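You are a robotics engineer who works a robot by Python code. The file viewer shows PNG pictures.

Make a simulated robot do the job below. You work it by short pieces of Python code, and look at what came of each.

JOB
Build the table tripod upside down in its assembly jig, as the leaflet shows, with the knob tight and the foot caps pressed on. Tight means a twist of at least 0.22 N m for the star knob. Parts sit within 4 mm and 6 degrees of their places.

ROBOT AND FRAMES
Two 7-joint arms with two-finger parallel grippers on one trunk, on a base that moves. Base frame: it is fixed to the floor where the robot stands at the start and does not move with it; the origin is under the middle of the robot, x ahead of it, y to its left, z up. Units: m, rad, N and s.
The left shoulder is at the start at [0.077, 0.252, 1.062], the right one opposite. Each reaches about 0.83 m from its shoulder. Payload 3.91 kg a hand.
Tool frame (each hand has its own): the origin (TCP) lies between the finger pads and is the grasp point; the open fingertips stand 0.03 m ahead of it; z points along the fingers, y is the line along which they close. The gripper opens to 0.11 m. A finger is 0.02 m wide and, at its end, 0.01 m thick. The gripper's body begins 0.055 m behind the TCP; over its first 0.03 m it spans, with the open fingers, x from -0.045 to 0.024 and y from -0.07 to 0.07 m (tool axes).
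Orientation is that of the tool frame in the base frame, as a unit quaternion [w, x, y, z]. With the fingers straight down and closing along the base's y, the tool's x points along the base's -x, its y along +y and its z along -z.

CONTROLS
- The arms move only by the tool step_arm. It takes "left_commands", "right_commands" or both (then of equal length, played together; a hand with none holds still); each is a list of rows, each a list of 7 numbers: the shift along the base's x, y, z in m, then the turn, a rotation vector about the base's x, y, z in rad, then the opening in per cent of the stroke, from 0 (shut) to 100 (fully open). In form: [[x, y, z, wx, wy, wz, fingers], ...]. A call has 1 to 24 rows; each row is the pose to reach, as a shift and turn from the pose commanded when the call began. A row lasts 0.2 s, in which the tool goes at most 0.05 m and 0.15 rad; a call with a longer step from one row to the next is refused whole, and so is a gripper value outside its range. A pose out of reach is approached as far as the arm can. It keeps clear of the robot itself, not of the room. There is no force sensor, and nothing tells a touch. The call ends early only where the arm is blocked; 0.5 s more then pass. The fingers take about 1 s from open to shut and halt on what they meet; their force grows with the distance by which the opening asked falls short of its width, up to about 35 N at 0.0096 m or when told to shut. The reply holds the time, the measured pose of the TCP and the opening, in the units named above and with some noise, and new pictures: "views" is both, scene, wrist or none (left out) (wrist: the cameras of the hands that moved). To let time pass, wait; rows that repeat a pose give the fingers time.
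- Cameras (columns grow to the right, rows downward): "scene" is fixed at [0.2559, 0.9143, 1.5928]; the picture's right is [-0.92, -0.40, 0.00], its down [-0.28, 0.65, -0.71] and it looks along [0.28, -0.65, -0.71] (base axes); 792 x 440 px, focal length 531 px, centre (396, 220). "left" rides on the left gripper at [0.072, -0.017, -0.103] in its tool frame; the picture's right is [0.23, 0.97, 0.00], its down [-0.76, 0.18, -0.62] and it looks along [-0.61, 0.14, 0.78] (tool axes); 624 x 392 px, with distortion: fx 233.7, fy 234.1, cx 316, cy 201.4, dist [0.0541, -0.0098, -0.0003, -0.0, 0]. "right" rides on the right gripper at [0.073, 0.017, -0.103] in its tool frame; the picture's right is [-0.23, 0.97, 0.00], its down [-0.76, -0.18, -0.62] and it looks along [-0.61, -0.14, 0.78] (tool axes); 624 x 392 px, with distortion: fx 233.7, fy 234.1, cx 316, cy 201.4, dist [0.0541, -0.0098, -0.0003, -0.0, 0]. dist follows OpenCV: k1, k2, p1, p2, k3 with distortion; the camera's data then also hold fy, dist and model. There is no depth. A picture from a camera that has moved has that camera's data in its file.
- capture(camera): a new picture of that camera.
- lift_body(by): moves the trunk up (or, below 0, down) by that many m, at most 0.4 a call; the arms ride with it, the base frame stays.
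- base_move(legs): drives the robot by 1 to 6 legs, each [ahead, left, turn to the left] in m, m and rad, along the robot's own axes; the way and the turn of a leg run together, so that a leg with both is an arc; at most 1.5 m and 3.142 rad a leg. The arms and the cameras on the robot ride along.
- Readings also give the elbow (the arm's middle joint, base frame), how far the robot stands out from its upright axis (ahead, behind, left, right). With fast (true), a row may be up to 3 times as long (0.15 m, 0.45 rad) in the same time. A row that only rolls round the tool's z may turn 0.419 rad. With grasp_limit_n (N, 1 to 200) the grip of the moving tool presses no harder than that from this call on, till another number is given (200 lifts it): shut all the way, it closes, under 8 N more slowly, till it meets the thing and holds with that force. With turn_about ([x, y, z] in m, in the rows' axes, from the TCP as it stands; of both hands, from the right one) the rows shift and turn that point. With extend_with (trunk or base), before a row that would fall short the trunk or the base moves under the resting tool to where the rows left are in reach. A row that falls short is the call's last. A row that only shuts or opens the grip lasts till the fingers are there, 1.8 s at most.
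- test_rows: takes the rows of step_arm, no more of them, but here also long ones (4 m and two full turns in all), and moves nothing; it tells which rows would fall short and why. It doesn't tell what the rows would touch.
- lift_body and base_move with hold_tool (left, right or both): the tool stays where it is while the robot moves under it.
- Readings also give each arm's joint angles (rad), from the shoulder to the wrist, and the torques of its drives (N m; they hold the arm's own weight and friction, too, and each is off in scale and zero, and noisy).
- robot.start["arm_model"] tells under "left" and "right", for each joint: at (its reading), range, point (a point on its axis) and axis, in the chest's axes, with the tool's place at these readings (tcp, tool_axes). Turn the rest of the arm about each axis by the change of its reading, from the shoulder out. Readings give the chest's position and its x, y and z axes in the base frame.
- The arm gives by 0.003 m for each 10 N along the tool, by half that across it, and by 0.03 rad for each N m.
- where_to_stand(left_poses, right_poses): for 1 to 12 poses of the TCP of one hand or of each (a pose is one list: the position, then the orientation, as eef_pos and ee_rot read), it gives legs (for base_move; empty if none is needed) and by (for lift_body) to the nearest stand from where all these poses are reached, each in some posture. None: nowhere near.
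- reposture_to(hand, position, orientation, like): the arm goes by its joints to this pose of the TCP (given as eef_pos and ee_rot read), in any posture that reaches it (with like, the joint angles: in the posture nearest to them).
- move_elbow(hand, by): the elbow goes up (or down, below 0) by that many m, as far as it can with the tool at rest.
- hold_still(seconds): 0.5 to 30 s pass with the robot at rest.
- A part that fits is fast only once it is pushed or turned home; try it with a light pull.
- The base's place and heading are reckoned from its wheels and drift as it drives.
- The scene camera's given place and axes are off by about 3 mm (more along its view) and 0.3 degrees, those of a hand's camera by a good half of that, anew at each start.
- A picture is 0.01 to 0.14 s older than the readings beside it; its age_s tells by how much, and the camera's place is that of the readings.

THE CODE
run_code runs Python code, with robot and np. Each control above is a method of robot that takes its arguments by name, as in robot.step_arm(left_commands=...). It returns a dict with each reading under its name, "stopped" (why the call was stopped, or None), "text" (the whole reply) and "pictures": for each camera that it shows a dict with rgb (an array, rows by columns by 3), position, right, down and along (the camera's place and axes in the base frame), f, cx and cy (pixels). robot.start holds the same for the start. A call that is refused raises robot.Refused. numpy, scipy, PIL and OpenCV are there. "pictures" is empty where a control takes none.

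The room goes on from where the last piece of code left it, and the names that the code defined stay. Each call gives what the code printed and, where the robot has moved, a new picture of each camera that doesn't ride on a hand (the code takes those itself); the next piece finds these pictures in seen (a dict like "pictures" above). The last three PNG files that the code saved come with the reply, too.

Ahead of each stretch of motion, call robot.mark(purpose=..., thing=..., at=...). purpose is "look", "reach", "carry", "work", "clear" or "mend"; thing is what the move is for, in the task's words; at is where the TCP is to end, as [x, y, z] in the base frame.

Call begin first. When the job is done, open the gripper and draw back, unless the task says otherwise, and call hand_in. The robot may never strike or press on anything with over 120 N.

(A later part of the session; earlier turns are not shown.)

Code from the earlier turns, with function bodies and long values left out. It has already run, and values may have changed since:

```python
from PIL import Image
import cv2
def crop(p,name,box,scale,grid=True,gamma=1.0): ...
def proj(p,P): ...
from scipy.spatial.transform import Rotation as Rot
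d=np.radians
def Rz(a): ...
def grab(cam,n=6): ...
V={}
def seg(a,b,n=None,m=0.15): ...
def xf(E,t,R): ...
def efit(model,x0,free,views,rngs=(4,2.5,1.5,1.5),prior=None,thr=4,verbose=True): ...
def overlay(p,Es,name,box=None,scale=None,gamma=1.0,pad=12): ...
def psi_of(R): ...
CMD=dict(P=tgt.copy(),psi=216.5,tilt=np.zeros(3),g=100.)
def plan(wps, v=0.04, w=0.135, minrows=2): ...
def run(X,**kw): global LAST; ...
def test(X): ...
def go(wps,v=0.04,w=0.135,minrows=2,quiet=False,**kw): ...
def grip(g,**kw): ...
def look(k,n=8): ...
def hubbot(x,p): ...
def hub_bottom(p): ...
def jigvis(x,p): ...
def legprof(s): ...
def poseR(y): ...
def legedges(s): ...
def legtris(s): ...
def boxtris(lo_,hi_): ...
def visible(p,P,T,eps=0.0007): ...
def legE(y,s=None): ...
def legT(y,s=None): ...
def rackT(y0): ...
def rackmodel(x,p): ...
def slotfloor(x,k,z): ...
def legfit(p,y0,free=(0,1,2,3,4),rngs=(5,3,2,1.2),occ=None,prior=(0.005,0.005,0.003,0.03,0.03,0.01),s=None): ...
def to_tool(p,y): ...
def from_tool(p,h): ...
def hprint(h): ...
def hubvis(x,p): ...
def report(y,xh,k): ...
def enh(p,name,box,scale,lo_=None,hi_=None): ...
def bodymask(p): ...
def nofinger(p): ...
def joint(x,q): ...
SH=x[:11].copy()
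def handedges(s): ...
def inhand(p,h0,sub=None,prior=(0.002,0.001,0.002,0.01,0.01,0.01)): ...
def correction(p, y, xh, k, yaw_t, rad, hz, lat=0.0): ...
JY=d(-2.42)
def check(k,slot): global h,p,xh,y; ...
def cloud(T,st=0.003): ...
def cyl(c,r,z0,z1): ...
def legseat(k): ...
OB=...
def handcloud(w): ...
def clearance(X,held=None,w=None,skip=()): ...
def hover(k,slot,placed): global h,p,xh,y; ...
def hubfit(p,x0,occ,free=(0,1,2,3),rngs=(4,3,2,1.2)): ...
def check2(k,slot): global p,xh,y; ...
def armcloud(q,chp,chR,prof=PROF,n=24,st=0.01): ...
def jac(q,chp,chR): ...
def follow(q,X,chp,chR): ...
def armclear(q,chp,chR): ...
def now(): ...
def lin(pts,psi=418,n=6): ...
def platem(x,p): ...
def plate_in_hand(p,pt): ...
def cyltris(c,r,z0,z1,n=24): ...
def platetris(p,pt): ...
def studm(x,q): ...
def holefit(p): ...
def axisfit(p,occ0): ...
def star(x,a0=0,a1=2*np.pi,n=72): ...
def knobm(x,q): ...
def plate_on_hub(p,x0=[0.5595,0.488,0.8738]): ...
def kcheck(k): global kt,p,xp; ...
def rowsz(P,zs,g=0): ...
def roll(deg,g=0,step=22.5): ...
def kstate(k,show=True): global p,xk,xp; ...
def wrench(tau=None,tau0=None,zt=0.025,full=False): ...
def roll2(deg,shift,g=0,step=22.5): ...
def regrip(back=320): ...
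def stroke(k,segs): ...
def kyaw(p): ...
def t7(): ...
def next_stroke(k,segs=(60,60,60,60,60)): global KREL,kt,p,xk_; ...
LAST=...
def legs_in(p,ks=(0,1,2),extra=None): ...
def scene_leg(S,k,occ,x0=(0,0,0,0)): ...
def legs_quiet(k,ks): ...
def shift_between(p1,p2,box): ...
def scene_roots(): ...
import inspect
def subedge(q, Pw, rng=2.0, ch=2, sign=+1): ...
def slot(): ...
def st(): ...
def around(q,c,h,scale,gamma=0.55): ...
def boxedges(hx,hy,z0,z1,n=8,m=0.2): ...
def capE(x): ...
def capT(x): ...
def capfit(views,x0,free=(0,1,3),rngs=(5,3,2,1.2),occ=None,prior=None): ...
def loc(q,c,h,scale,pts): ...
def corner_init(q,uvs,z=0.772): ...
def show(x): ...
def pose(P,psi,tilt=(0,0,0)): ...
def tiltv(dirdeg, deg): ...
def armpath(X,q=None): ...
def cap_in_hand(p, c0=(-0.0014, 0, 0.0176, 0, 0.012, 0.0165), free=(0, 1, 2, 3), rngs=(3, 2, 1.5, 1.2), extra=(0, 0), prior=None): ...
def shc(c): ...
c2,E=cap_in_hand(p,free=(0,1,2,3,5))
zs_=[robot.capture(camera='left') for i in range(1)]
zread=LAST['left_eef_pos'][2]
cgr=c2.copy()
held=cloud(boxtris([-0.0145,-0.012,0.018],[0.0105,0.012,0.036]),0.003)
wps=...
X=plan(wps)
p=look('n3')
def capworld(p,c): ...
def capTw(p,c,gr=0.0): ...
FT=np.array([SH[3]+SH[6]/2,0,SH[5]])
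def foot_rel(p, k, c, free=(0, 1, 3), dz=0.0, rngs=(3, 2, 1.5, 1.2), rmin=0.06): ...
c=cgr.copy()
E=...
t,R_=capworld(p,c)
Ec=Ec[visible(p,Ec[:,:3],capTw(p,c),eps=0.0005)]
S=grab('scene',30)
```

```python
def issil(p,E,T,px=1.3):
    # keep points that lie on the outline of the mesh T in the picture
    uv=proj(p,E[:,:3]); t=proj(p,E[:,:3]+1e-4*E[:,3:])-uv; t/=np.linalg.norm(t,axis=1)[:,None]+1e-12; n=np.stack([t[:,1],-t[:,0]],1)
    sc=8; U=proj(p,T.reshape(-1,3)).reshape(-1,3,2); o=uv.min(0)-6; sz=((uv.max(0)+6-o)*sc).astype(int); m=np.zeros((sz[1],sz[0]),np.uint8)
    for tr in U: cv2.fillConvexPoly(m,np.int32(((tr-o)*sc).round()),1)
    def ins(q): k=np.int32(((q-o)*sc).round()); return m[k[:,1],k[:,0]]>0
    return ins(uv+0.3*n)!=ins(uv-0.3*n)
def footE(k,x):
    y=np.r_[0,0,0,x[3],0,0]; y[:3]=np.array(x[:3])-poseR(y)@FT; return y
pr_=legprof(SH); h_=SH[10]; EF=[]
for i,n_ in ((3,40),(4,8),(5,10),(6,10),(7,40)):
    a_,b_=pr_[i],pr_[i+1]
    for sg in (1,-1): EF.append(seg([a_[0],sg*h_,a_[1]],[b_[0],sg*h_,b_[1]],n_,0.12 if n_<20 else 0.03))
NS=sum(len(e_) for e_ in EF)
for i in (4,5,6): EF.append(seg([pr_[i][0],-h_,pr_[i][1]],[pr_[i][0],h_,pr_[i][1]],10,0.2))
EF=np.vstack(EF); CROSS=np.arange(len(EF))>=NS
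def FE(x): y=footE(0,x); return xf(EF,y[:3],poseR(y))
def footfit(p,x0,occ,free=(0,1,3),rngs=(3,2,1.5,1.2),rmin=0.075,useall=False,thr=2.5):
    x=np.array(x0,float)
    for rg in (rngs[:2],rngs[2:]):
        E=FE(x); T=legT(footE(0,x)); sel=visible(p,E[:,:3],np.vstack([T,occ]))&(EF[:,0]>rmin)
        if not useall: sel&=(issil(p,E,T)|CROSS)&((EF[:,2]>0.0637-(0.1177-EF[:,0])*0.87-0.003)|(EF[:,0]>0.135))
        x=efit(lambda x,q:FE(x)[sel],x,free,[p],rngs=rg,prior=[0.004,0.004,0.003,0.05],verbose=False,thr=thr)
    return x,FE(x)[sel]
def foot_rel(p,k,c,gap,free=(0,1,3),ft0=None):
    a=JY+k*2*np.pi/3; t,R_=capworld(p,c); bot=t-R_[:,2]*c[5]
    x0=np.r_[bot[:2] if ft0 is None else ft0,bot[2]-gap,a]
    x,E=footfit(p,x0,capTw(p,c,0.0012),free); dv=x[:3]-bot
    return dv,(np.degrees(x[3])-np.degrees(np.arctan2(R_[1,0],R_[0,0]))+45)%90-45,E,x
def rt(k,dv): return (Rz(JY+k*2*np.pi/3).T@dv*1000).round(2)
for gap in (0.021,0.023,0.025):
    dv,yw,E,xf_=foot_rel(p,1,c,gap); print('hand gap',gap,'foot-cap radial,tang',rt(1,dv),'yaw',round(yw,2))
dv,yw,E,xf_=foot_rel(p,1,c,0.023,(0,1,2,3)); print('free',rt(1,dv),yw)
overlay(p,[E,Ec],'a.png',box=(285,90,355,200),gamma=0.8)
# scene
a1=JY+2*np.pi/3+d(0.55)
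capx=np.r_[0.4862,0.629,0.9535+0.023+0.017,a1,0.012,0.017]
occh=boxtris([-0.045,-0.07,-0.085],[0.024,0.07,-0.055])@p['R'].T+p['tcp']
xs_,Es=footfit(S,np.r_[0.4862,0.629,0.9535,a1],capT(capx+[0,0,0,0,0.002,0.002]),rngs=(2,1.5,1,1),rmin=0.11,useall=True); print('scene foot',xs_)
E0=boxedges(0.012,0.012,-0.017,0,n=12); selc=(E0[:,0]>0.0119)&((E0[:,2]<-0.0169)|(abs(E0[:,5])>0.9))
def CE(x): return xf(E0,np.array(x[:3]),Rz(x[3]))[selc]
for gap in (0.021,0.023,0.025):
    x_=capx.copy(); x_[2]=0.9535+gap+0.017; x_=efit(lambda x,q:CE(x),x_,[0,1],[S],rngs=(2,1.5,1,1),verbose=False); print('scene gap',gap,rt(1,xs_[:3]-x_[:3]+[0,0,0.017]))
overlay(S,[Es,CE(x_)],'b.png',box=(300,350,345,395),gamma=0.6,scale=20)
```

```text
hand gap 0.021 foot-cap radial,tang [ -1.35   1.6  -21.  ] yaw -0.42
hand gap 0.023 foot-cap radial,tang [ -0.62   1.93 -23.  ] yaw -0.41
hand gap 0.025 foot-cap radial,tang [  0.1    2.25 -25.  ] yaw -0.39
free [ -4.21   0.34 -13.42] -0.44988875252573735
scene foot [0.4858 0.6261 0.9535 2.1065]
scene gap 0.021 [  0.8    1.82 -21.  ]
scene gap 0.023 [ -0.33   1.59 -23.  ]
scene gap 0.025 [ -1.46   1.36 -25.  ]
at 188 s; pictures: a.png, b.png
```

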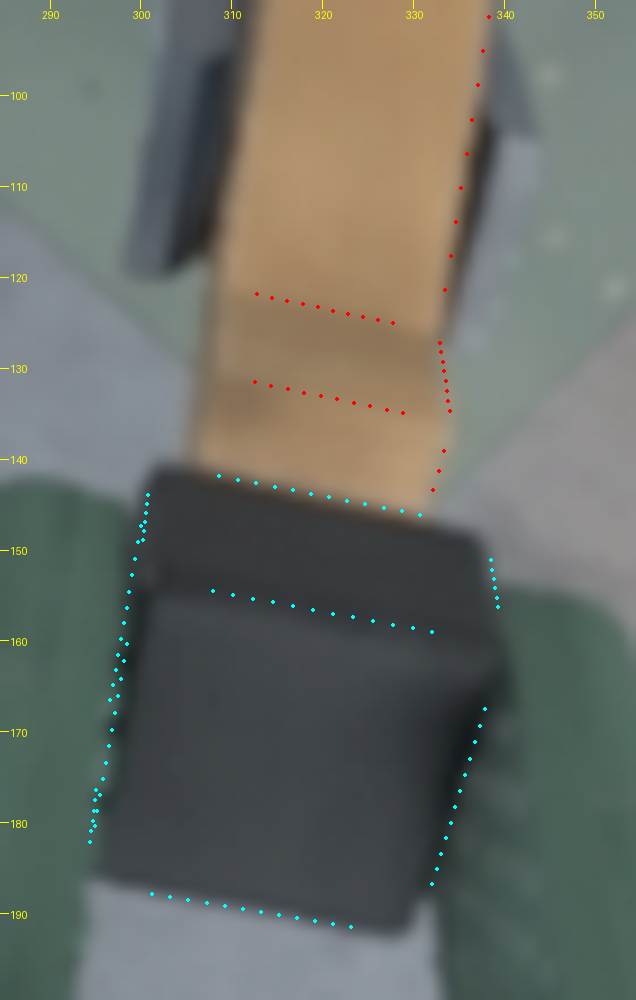

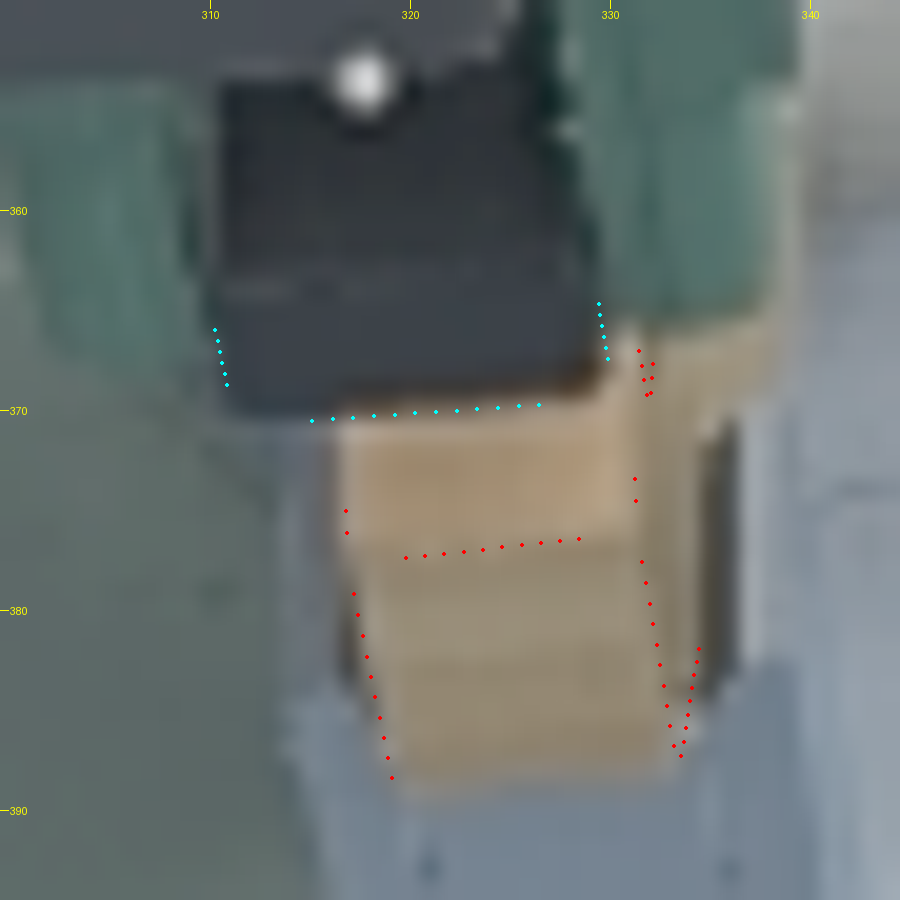

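```python
def both(k,key,gaps,scene=True,ft=None):
    global p,S
    p=look(key); 
    for gap in gaps:
        dv,yw,E,xf_=foot_rel(p,k,c,gap); print('hand gap',gap,'foot-cap radial,tang',rt(k,dv),'yaw',round(yw,2))
    t,R_=capworld(p,c); Ec=xf(boxedges(c[4],c[4],-c[5],0,n=12),t,R_); Ec=Ec[visible(p,Ec[:,:3],capTw(p,c),eps=0.0005)]
    overlay(p,[E,Ec],'a.png',box=(285,100,355,200),gamma=0.8)
    S=grab('scene',30)
def scene_cap1(gaps):
    for gap in gaps:
        x_=np.r_[xs_[:2],0.9535+gap+0.017,a1,0.012,0.017]; x_=efit(lambda x,q:CE(x),x_,[0,1],[S],rngs=(2,1.5,1,1),verbose=False); print('scene gap',gap,rt(1,xs_[:3]-x_[:3]+[0,0,0.017]))
    overlay(S,[FE(xs_)[CROSS],CE(x_)],'b.png',box=(300,350,345,395),gamma=0.6,scale=20)
go([([0.4864,0.6240,1.000],297.3,0),([0.4863,0.6239,0.992],297.2,0)],v=0.015)
both(1,'n4',(0.002,0.004,0.006)); scene_cap1((0.002,0.004,0.006))
```

```text
time_s: 189.5
   left_eef_pos: [0.4869, 0.6233, 0.9902]
   left_ee_rot: [0.0, 0.854, -0.52, -0.001]
   left_gripper_width: 0.024
   left_joint angles: [2.649, 1.59, -1.714, 1.56, -1.587, 1.946, -1.122]
   left_joint torques: [7.12, -7.88, 7.82, 1.9, 0.03, 0.02, -0.09]
   left_elbow: [0.2019, 0.5863, 1.0698]
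   left joints allow a turn about the tool's z of: [1.745, -4.014]
   chest position: [0.1609, -0.001, 1.0722]
n4 tcp [0.4876 0.6215 0.9901] -cmd [ 1.3261 -2.4499 -1.8874] rot err [-0.      0.0024  0.0054] w 0.024
hand gap 0.002 foot-cap radial,tang [ 0.22 -0.33 -2.  ] yaw -0.54
hand gap 0.004 foot-cap radial,tang [ 1.04  0.01 -4.  ] yaw -0.5
hand gap 0.006 foot-cap radial,tang [ 1.85  0.35 -6.  ] yaw -0.49
scene gap 0.002 [ 0.9 -0.1 -2. ]
scene gap 0.004 [-0.2  -0.36 -4.  ]
scene gap 0.006 [-1.3  -0.63 -6.  ]
at 189 s; pictures: scene, a.png, b.png
```

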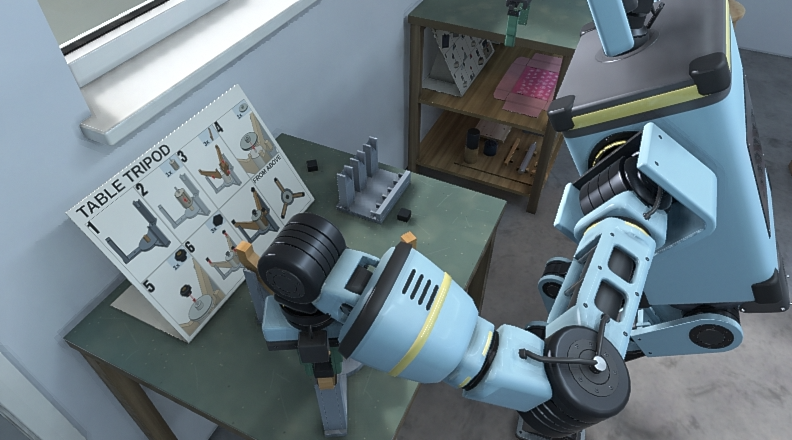

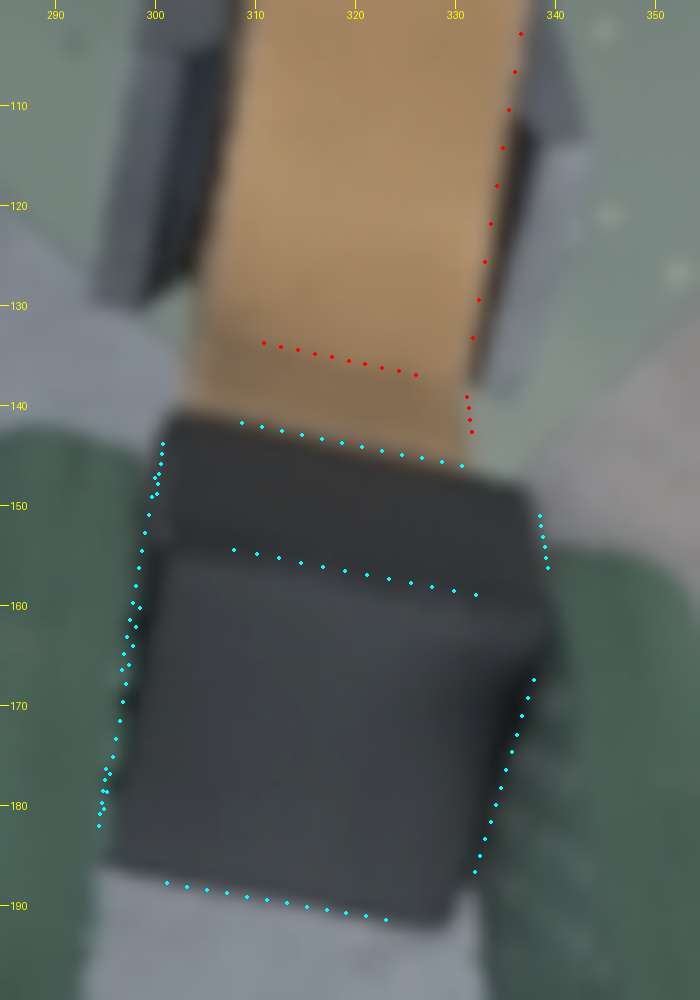

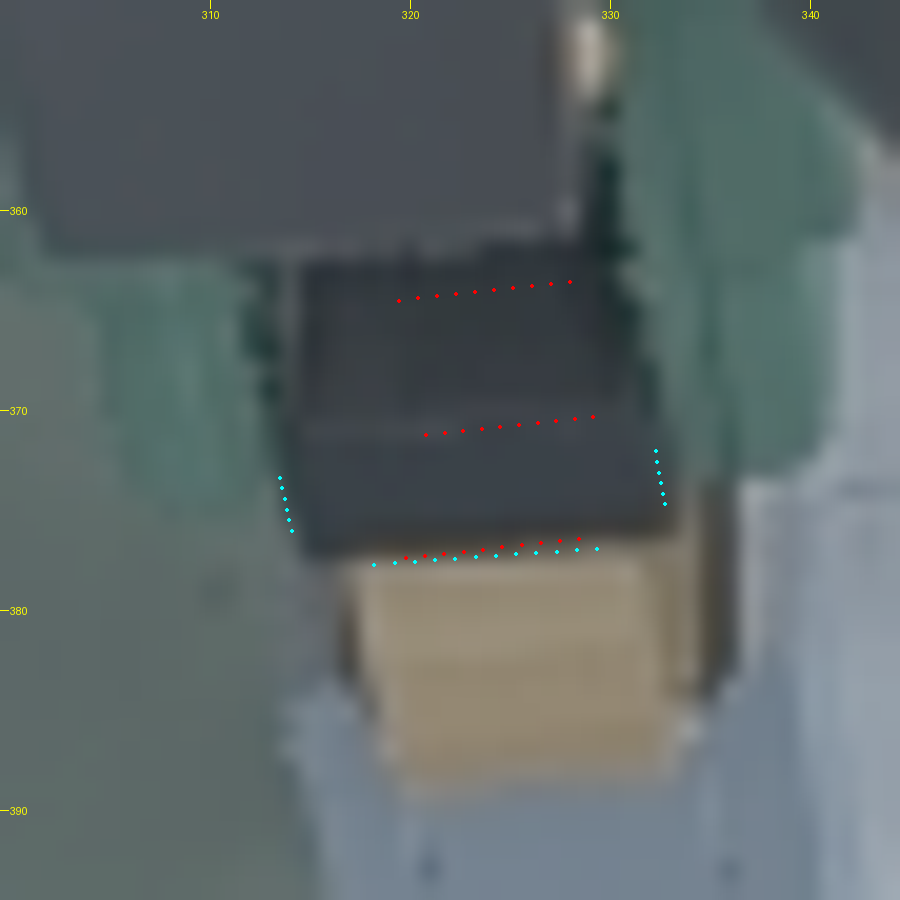

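```python
robot.mark(purpose='work',thing='foot cap',at=[0.4862,0.6244,0.974])
def stz(): print('cmd z %.4f'%CMD['P'][2],'pos',LAST['left_eef_pos'],'lag %.1f'%((LAST['left_eef_pos'][2]-CMD['P'][2])*1e3),'tau',LAST['left_joint torques'],'w',LAST['left_gripper_width'])
P=np.array([0.4862,0.6244])
run(np.array([np.r_[P,z,297.1,0,0,0,0] for z in (0.9895,0.987,0.9845,0.982)])); stz()
p=look('n5'); cn,E=cap_in_hand(p,c[:6],free=(0,1,2,3)); print(shc(cn)); print(shift_between(V['n4'],p,(298,150,335,195)))
crop(p,'a.png',(270,100,370,200),9,gamma=0.7); S=grab('scene',30); crop(S,'b.png',(300,350,345,395),20,gamma=0.6)
```

```text
cmd z 0.9820 pos [0.4853, 0.6249, 0.9831] lag 1.1 tau [6.54, -6.76, 7.75, 0.84, -0.28, 0.27, -0.19] w 0.024
n5 tcp [0.4878 0.6241 0.9828] -cmd [ 1.6245 -0.3124  0.8099] rot err [-0.0009  0.0033 -0.0017] w 0.024
xyz [-3.08  0.52 19.74] yaw 3.8 w 24.00 h 17.14 pitch 0.0 roll 0.0
(np.float32(-0.072), array([-0.07,  0.02], dtype=float32))
at 191 s; pictures: scene, a.png, b.png
```

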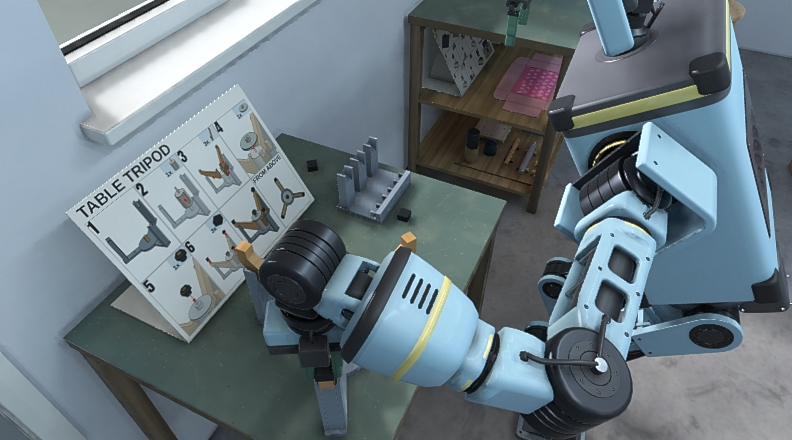

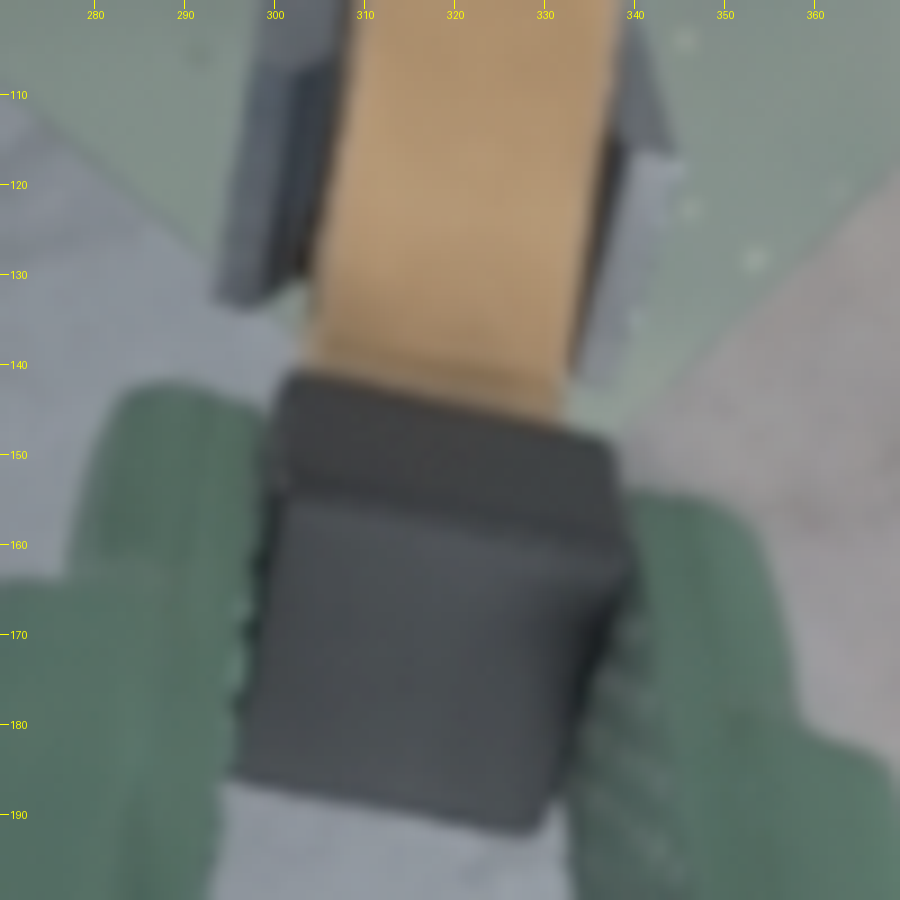

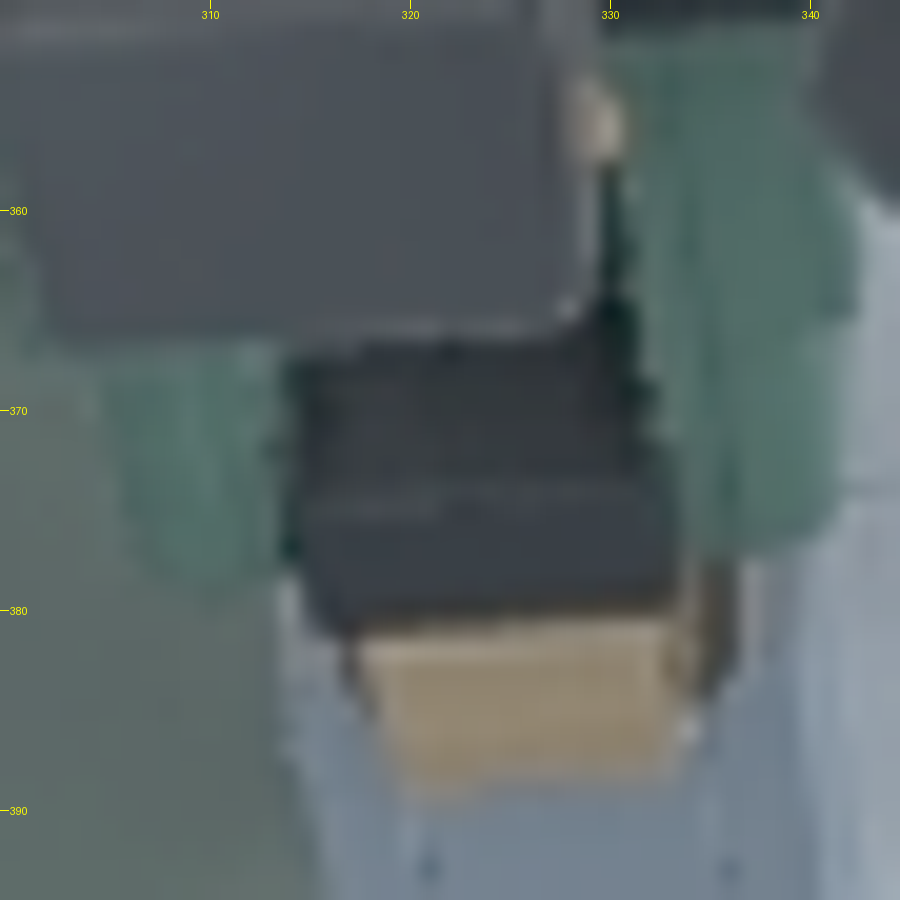

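```python
run(rowsz(P,(0.979,0.9755,0.972))); stz()
p=look('n6'); print(shift_between(V['n4'],p,(298,150,335,195)))
run(rowsz(P,(0.969,0.966))); stz()
p=look('n7'); print(shift_between(V['n4'],p,(298,150,335,195)))
a=np.hstack([np.array(crop(V[k],'/tmp/_t.jpg',(280,105,355,200),6,gamma=0.7)) for k in ('n5','n6','n7')]); Image.fromarray(a).save('a.png')
S=grab('scene',30); crop(S,'b.png',(300,350,345,395),20,gamma=0.6)
```

```text
cmd z 0.9720 pos [0.4852, 0.6232, 0.9776] lag 5.6 tau [3.35, -5.62, 4.11, 1.25, 0.0, 0.24, -0.18] w 0.024
n6 tcp [0.4881 0.6217 0.9775] -cmd [ 1.9177 -2.6582  5.459 ] rot err [ 0.0023  0.0006 -0.0001] w 0.024
(np.float32(-0.102), array([-0.13,  0.02], dtype=float32))
cmd z 0.9660 pos [0.4851, 0.6231, 0.9776] lag 11.6 tau [-1.14, -3.98, -0.21, 2.62, 0.85, -0.2, -0.1] w 0.024
n7 tcp [0.4867 0.6236 0.9786] -cmd [ 0.5489 -0.8036 12.5842] rot err [ 0.0051 -0.      0.0005] w 0.024
(np.float32(-0.177), array([-0.12,  0.04], dtype=float32))
at 192 s; pictures: scene, a.png, b.png
```

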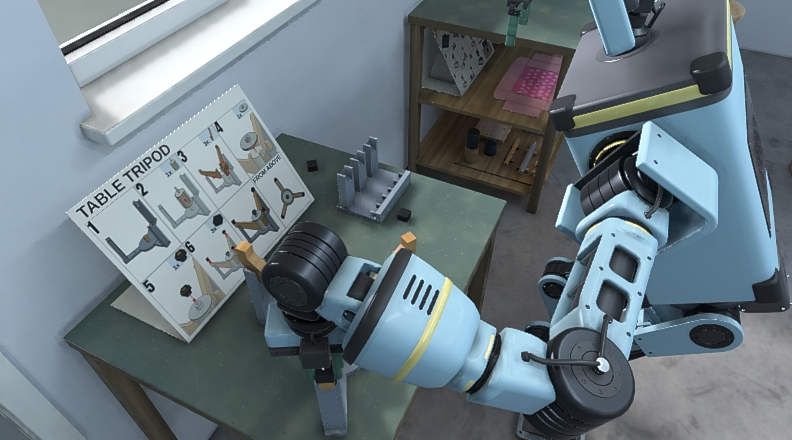

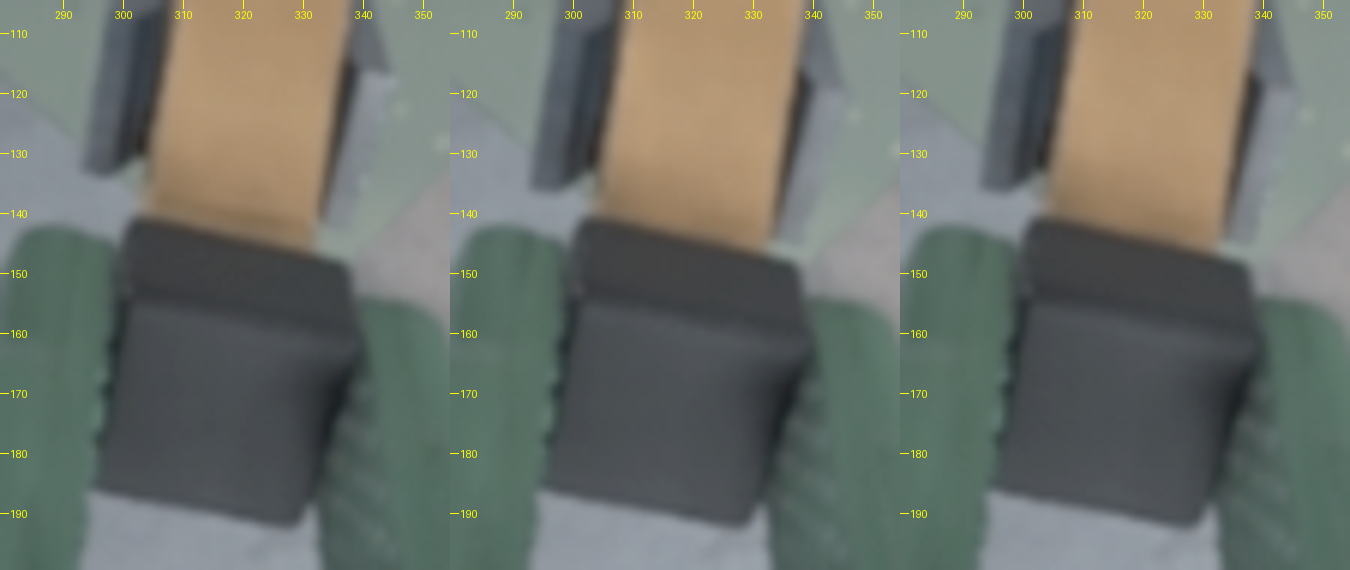

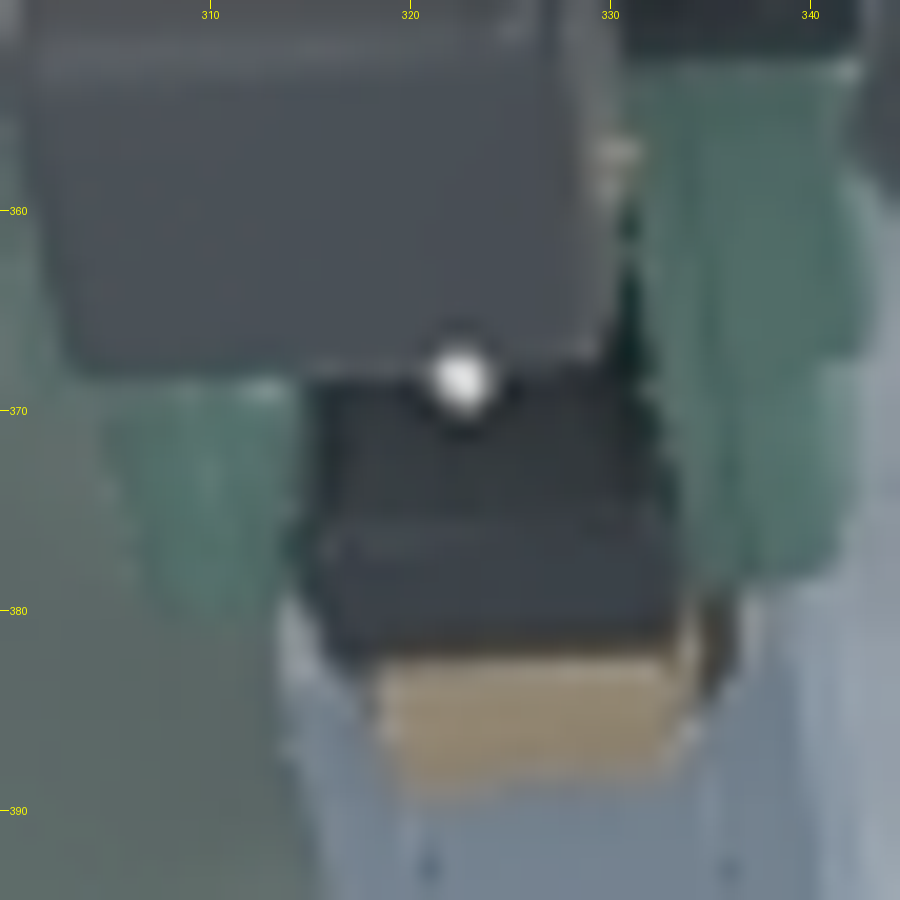

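```python
def force(tau0):
    q,chp,chR=now(); P_,R_,J=jac(q,chp,chR); dt=np.array(LAST['left_joint torques'])-tau0
    return np.linalg.lstsq(J[:3].T,dt,rcond=None)[0].round(1)
tau0=np.array([7.12,-7.88,7.82,1.9,0.03,0.02,-0.09]); print(force(tau0))
run(rowsz(P,(0.962,0.958))); stz(); print(force(tau0))
p=look('n8'); print(shift_between(V['n4'],p,(298,150,335,195)),shift_between(V['n7'],p,(290,100,350,138)))
S=grab('scene',30); crop(S,'b.png',(300,350,345,395),20,gamma=0.6)
```

```text
[ -0.3  -3.9 -26. ]
cmd z 0.9580 pos [0.4848, 0.623, 0.9774] lag 19.4 tau [-6.16, -1.94, -5.64, 2.41, 1.04, -0.31, -0.13] w 0.024
[  1.5  -4.4 -42.9]
n8 tcp [0.4867 0.6238 0.9782] -cmd [ 0.4904 -0.5685 20.2378] rot err [ 0.0093 -0.0103  0.0026] w 0.024
(np.float32(0.08), array([0.02, 0.06], dtype=float32)) (np.float32(0.231), array([0.59, 0.04], dtype=float32))
at 193 s; pictures: scene, b.png
```

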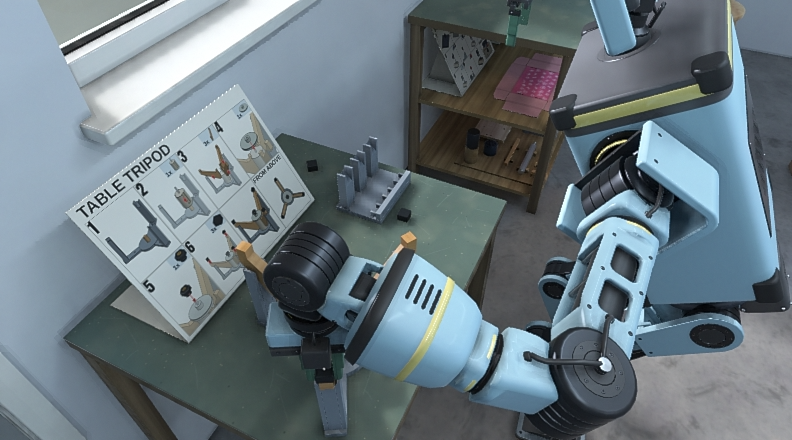

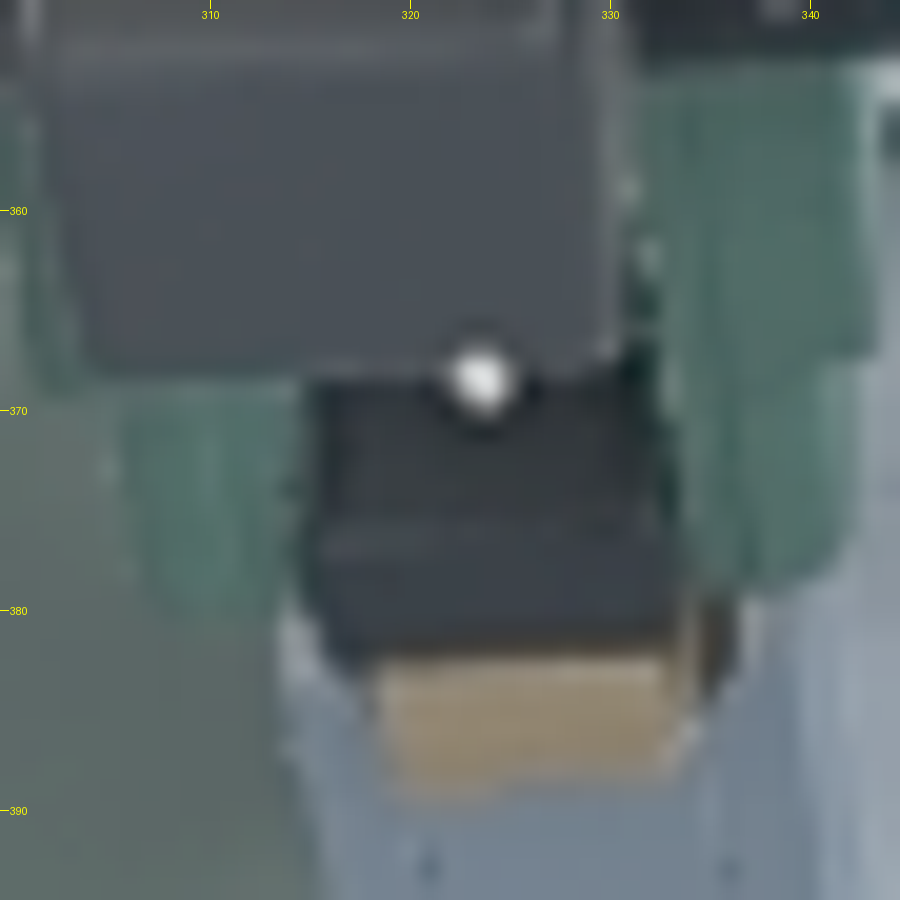

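```python
Pn=np.array([0.4857,0.6238])
run(rowsz(Pn,(0.970,0.978,0.981))); stz(); print(force(tau0))
p=look('n9'); print('cap',shift_between(V['n6'],p,(298,150,335,195)),'leg',shift_between(V['n6'],p,(312,40,338,138)),'post',shift_between(V['n6'],p,(286,100,302,140)))
a=np.hstack([np.array(crop(V[k],'/tmp/_t.jpg',(270,0,380,200),5,gamma=0.7)) for k in ('n6','n9')]); Image.fromarray(a).save('a.png')
Sp=S; S=grab('scene',30); a=np.hstack([np.array(crop(q,'/tmp/_t.jpg',(305,360,345,395),15,gamma=0.6)) for q in (Sp,S)]); Image.fromarray(a).save('b.png')
```

```text
cmd z 0.9810 pos [0.4853, 0.6235, 0.9792] lag -1.8 tau [8.49, -8.09, 9.8, 0.56, -0.31, 0.27, -0.16] w 0.024
[-0.1  3.8  5.5]
n9 tcp [0.4881 0.6239 0.98  ] -cmd [ 2.3889  0.127  -0.9995] rot err [ 0.0065 -0.0014 -0.0013] w 0.024
cap (np.float32(0.3), array([ 0.2, -0. ], dtype=float32)) leg (np.float32(0.095), array([0.58, 0.48], dtype=float32)) post (np.float32(0.585), array([ 1.56, -0.65], dtype=float32))
at 194 s; pictures: scene, a.png, b.png
```

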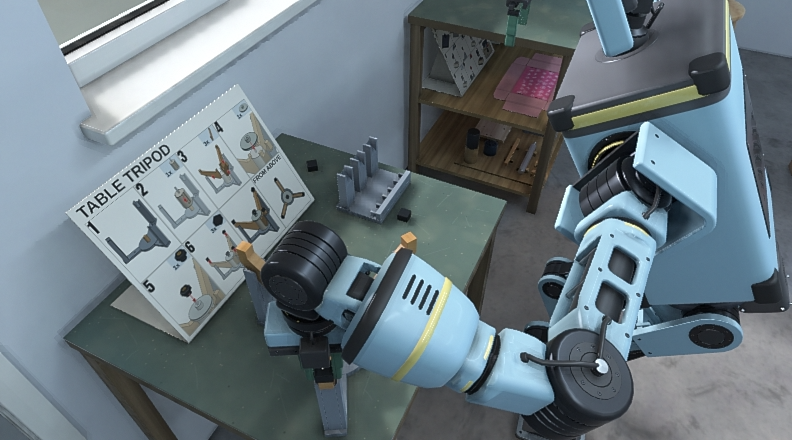

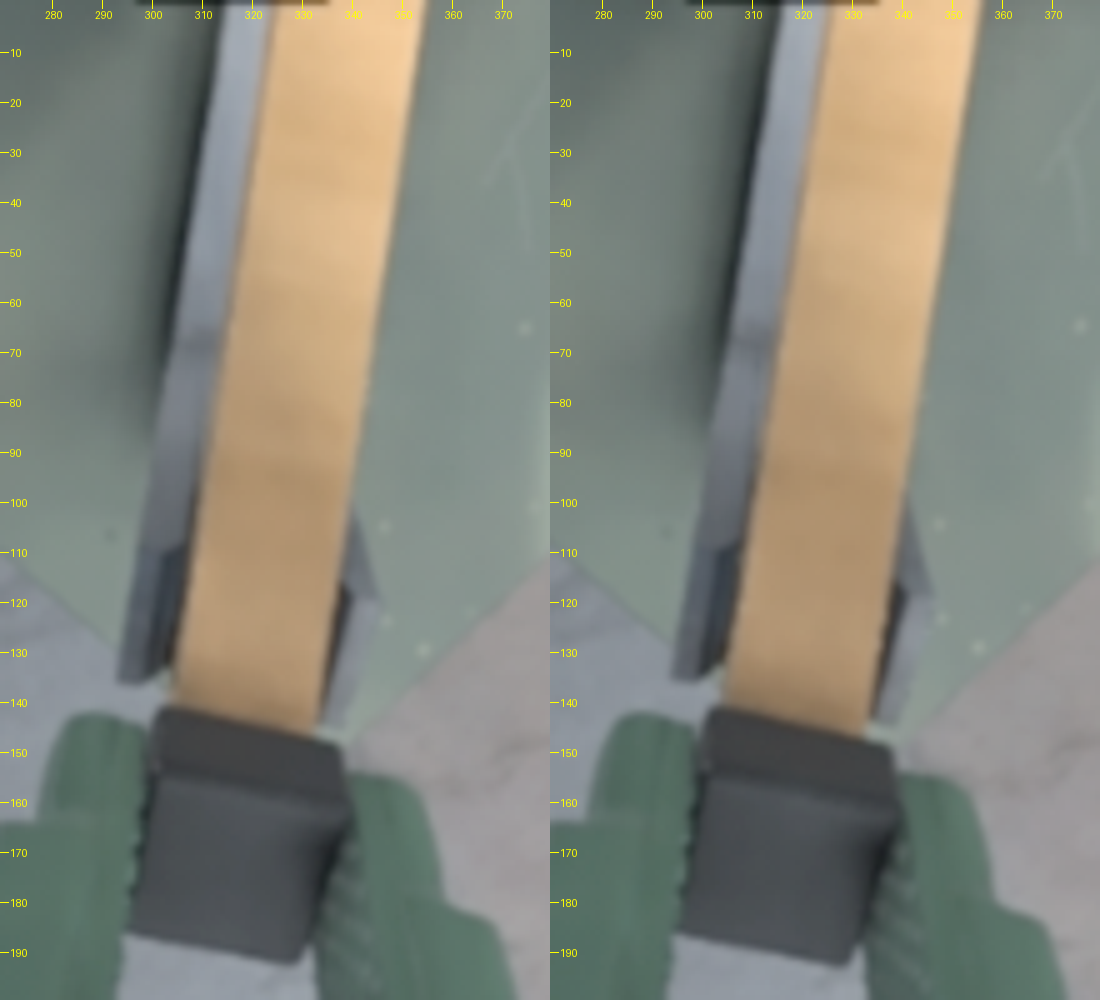

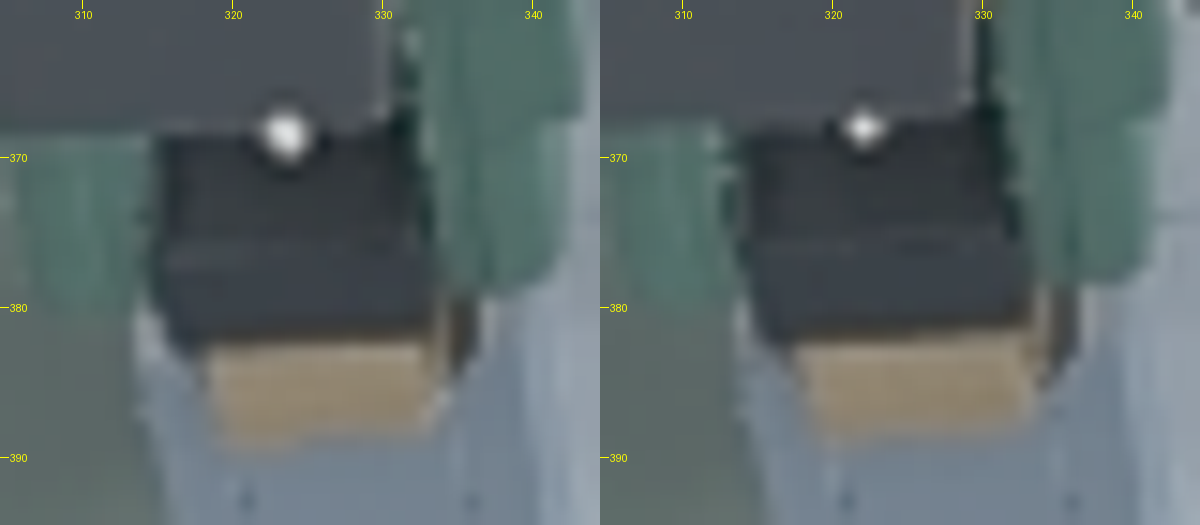

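```python
def vedge(q,u0,u1,v0,rng=2.0,sign=1,ch=0):
    from scipy.ndimage import map_coordinates
    t=np.arange(v0-rng-1,v0+rng+1.01,0.05); im=q['f32'][...,ch] if not isinstance(ch,tuple) else q['f32'][...,ch[0]]-q['f32'][...,ch[1]]
    pr=np.mean([map_coordinates(im,[t,np.full_like(t,u)],order=3) for u in np.arange(u0,u1+0.1,1.0)],0); g=sign*np.gradient(pr); g[abs(t-v0)>rng]=0; g=np.clip(g,0,None)**2
    return round(float((g*t).sum()/g.sum()),2)
for nm,q in (('pressed',Sp),('pulled',S)):
    print(nm,'cap lower edge',vedge(q,321,330,382.5),'foot lower corner',vedge(q,321,331,388.5,sign=-1,ch=(0,2)))
```

```text
pressed cap lower edge 382.49 foot lower corner 388.79
pulled cap lower edge 382.28 foot lower corner 388.53
at 194 s; pictures: none, as the robot has not moved
```

```python
run(rowsz(Pn,(0.9835,))); stz(); print(force(tau0))
S2_=grab('scene',30); print('cap lower edge',vedge(S2_,321,330,382),'foot lower corner',vedge(S2_,321,331,388,sign=-1,ch=(0,2)))
p=look('n10'); print('cap',shift_between(V['n9'],p,(298,150,335,195)),'leg',shift_between(V['n9'],p,(312,40,338,138)),'post',shift_between(V['n9'],p,(286,100,302,140)))
a=np.hstack([np.array(crop(q,'/tmp/_t.jpg',(305,360,345,395),15,gamma=0.6)) for q in (Sp,S2_)]); Image.fromarray(a).save('b.png')
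```

```text
cmd z 0.9835 pos [0.4854, 0.6243, 0.9837] lag 0.2 tau [7.21, -7.74, 7.98, 1.35, 0.04, 0.31, -0.2] w 0.024
[-0.5  1.   0.6]
cap lower edge 380.48 foot lower corner 388.58
n10 tcp [0.487  0.6233 0.9845] -cmd [ 1.3287 -0.4706  1.0307] rot err [-0.0003  0.0031 -0.0013] w 0.024
cap (np.float32(0.097), array([-0.01, -0.03], dtype=float32)) leg (np.float32(0.479), array([-0.46, -2.24], dtype=float32)) post (np.float32(0.449), array([-0.07, -3.17], dtype=float32))
at 194 s; pictures: scene, b.png
```

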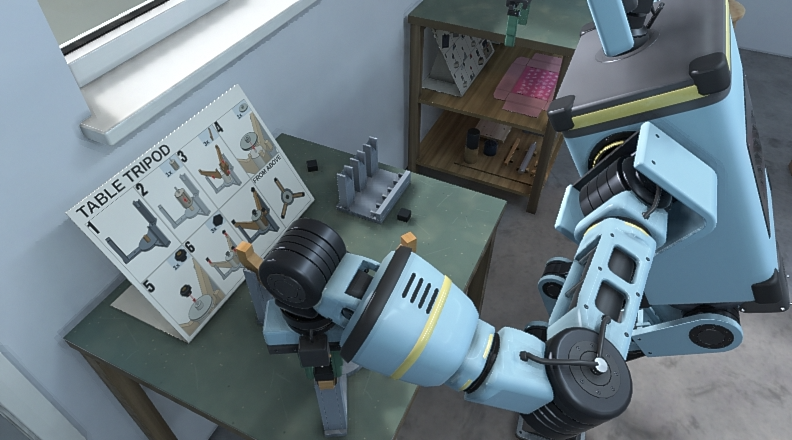

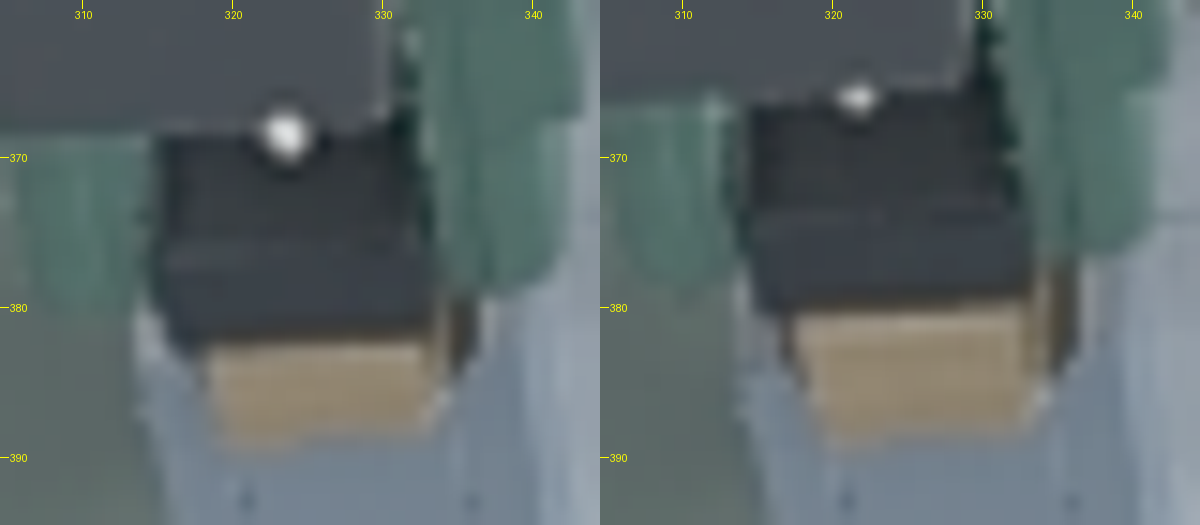

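```python
robot.mark(purpose='work',thing='foot cap',at=[0.4857,0.6240,0.9776])
Pn=np.array([0.4856,0.6240]); log=[]
for z in (0.9805,0.978,0.9755,0.973,0.9705):
    run(rowsz(Pn,(z,))); q=grab('scene',16); e_=vedge(q,321,330,381.5,rng=2.5)
    print('cmd',z,'pos',LAST['left_eef_pos'],'lag %.1f'%((LAST['left_eef_pos'][2]-z)*1e3),'F',force(tau0),'cap edge',e_,'foot',vedge(q,321,331,388.5,sign=-1,ch=(0,2)))
```

```text
cmd 0.9805 pos [0.486, 0.6243, 0.982] lag 1.5 F [-1.5  0.7 -0.6] cap edge 381.38 foot 388.66
cmd 0.978 pos [0.4854, 0.6251, 0.9792] lag 1.2 F [-1.4  0.2 -3.1] cap edge 382.16 foot 388.75
cmd 0.9755 pos [0.4867, 0.6235, 0.9782] lag 2.7 F [-1.4 -1.3 -4.4] cap edge 382.45 foot 388.77
cmd 0.973 pos [0.4867, 0.6234, 0.9778] lag 4.8 F [ -1.1  -0.3 -10.1] cap edge 382.46 foot 388.76
cmd 0.9705 pos [0.4866, 0.6233, 0.9777] lag 7.2 F [ -0.7  -1.2 -14.6] cap edge 382.46 foot 388.76
at 196 s; pictures: scene
```

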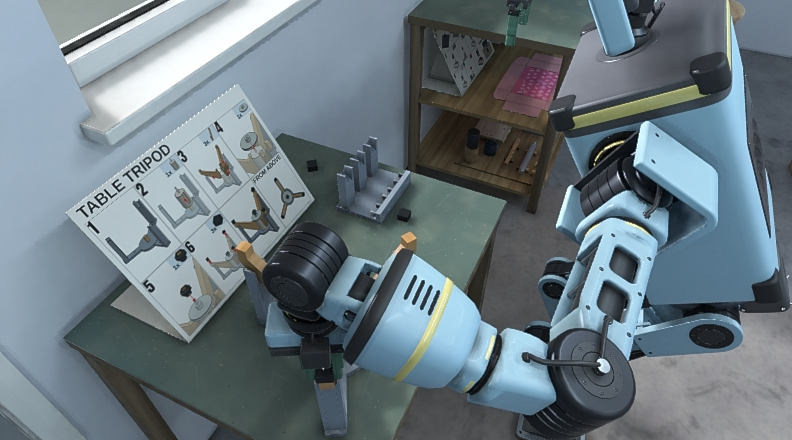

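```python
Pn=np.array([0.4866,0.6245])
for zs in ((0.964,0.958,0.955),(0.9515,)):
    run(rowsz(Pn,zs)); q=grab('scene',16); e_=vedge(q,321,330,382.5,rng=2.5); z=zs[-1]
    print('cmd',z,'pos',LAST['left_eef_pos'],'lag %.1f'%((LAST['left_eef_pos'][2]-z)*1e3),'F',force(tau0),'cap edge',e_,'foot',vedge(q,321,331,388.5,sign=-1,ch=(0,2)),'chest',LAST['chest position'])
    p=look('n11'); print('cap in hand',shift_between(V['n6'],p,(298,150,335,195)))
    if e_>383: break
crop(q,'b.png',(300,350,345,395),20,gamma=0.6); crop(p,'a.png',(270,100,370,200),9,gamma=0.7)
```

```text
cmd 0.955 pos [0.4855, 0.6232, 0.9774] lag 22.4 F [  1.9  -8.3 -47.8] cap edge 382.48 foot 388.79 chest [0.1573, -0.003, 1.0734]
n11 tcp [0.4877 0.6227 0.9782] -cmd [ 1.1405 -1.8086 23.1788] rot err [ 0.011  -0.0137  0.0008] w 0.0242
cap in hand (np.float32(0.134), array([0.32, 0.56], dtype=float32))
cmd 0.9515 pos [0.4853, 0.6226, 0.9744] lag 22.9 F [  4.4  -5.  -45.9] cap edge 382.47 foot 388.77 chest [0.1573, -0.0032, 1.0734]
n11 tcp [0.4874 0.6235 0.975 ] -cmd [ 0.7918 -1.0092 23.5247] rot err [ 0.0081 -0.0092 -0.0012] w 0.0242
cap in hand (np.float32(-1.053), array([-0.32,  4.15], dtype=float32))
at 198 s; pictures: scene, b.png, a.png
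```

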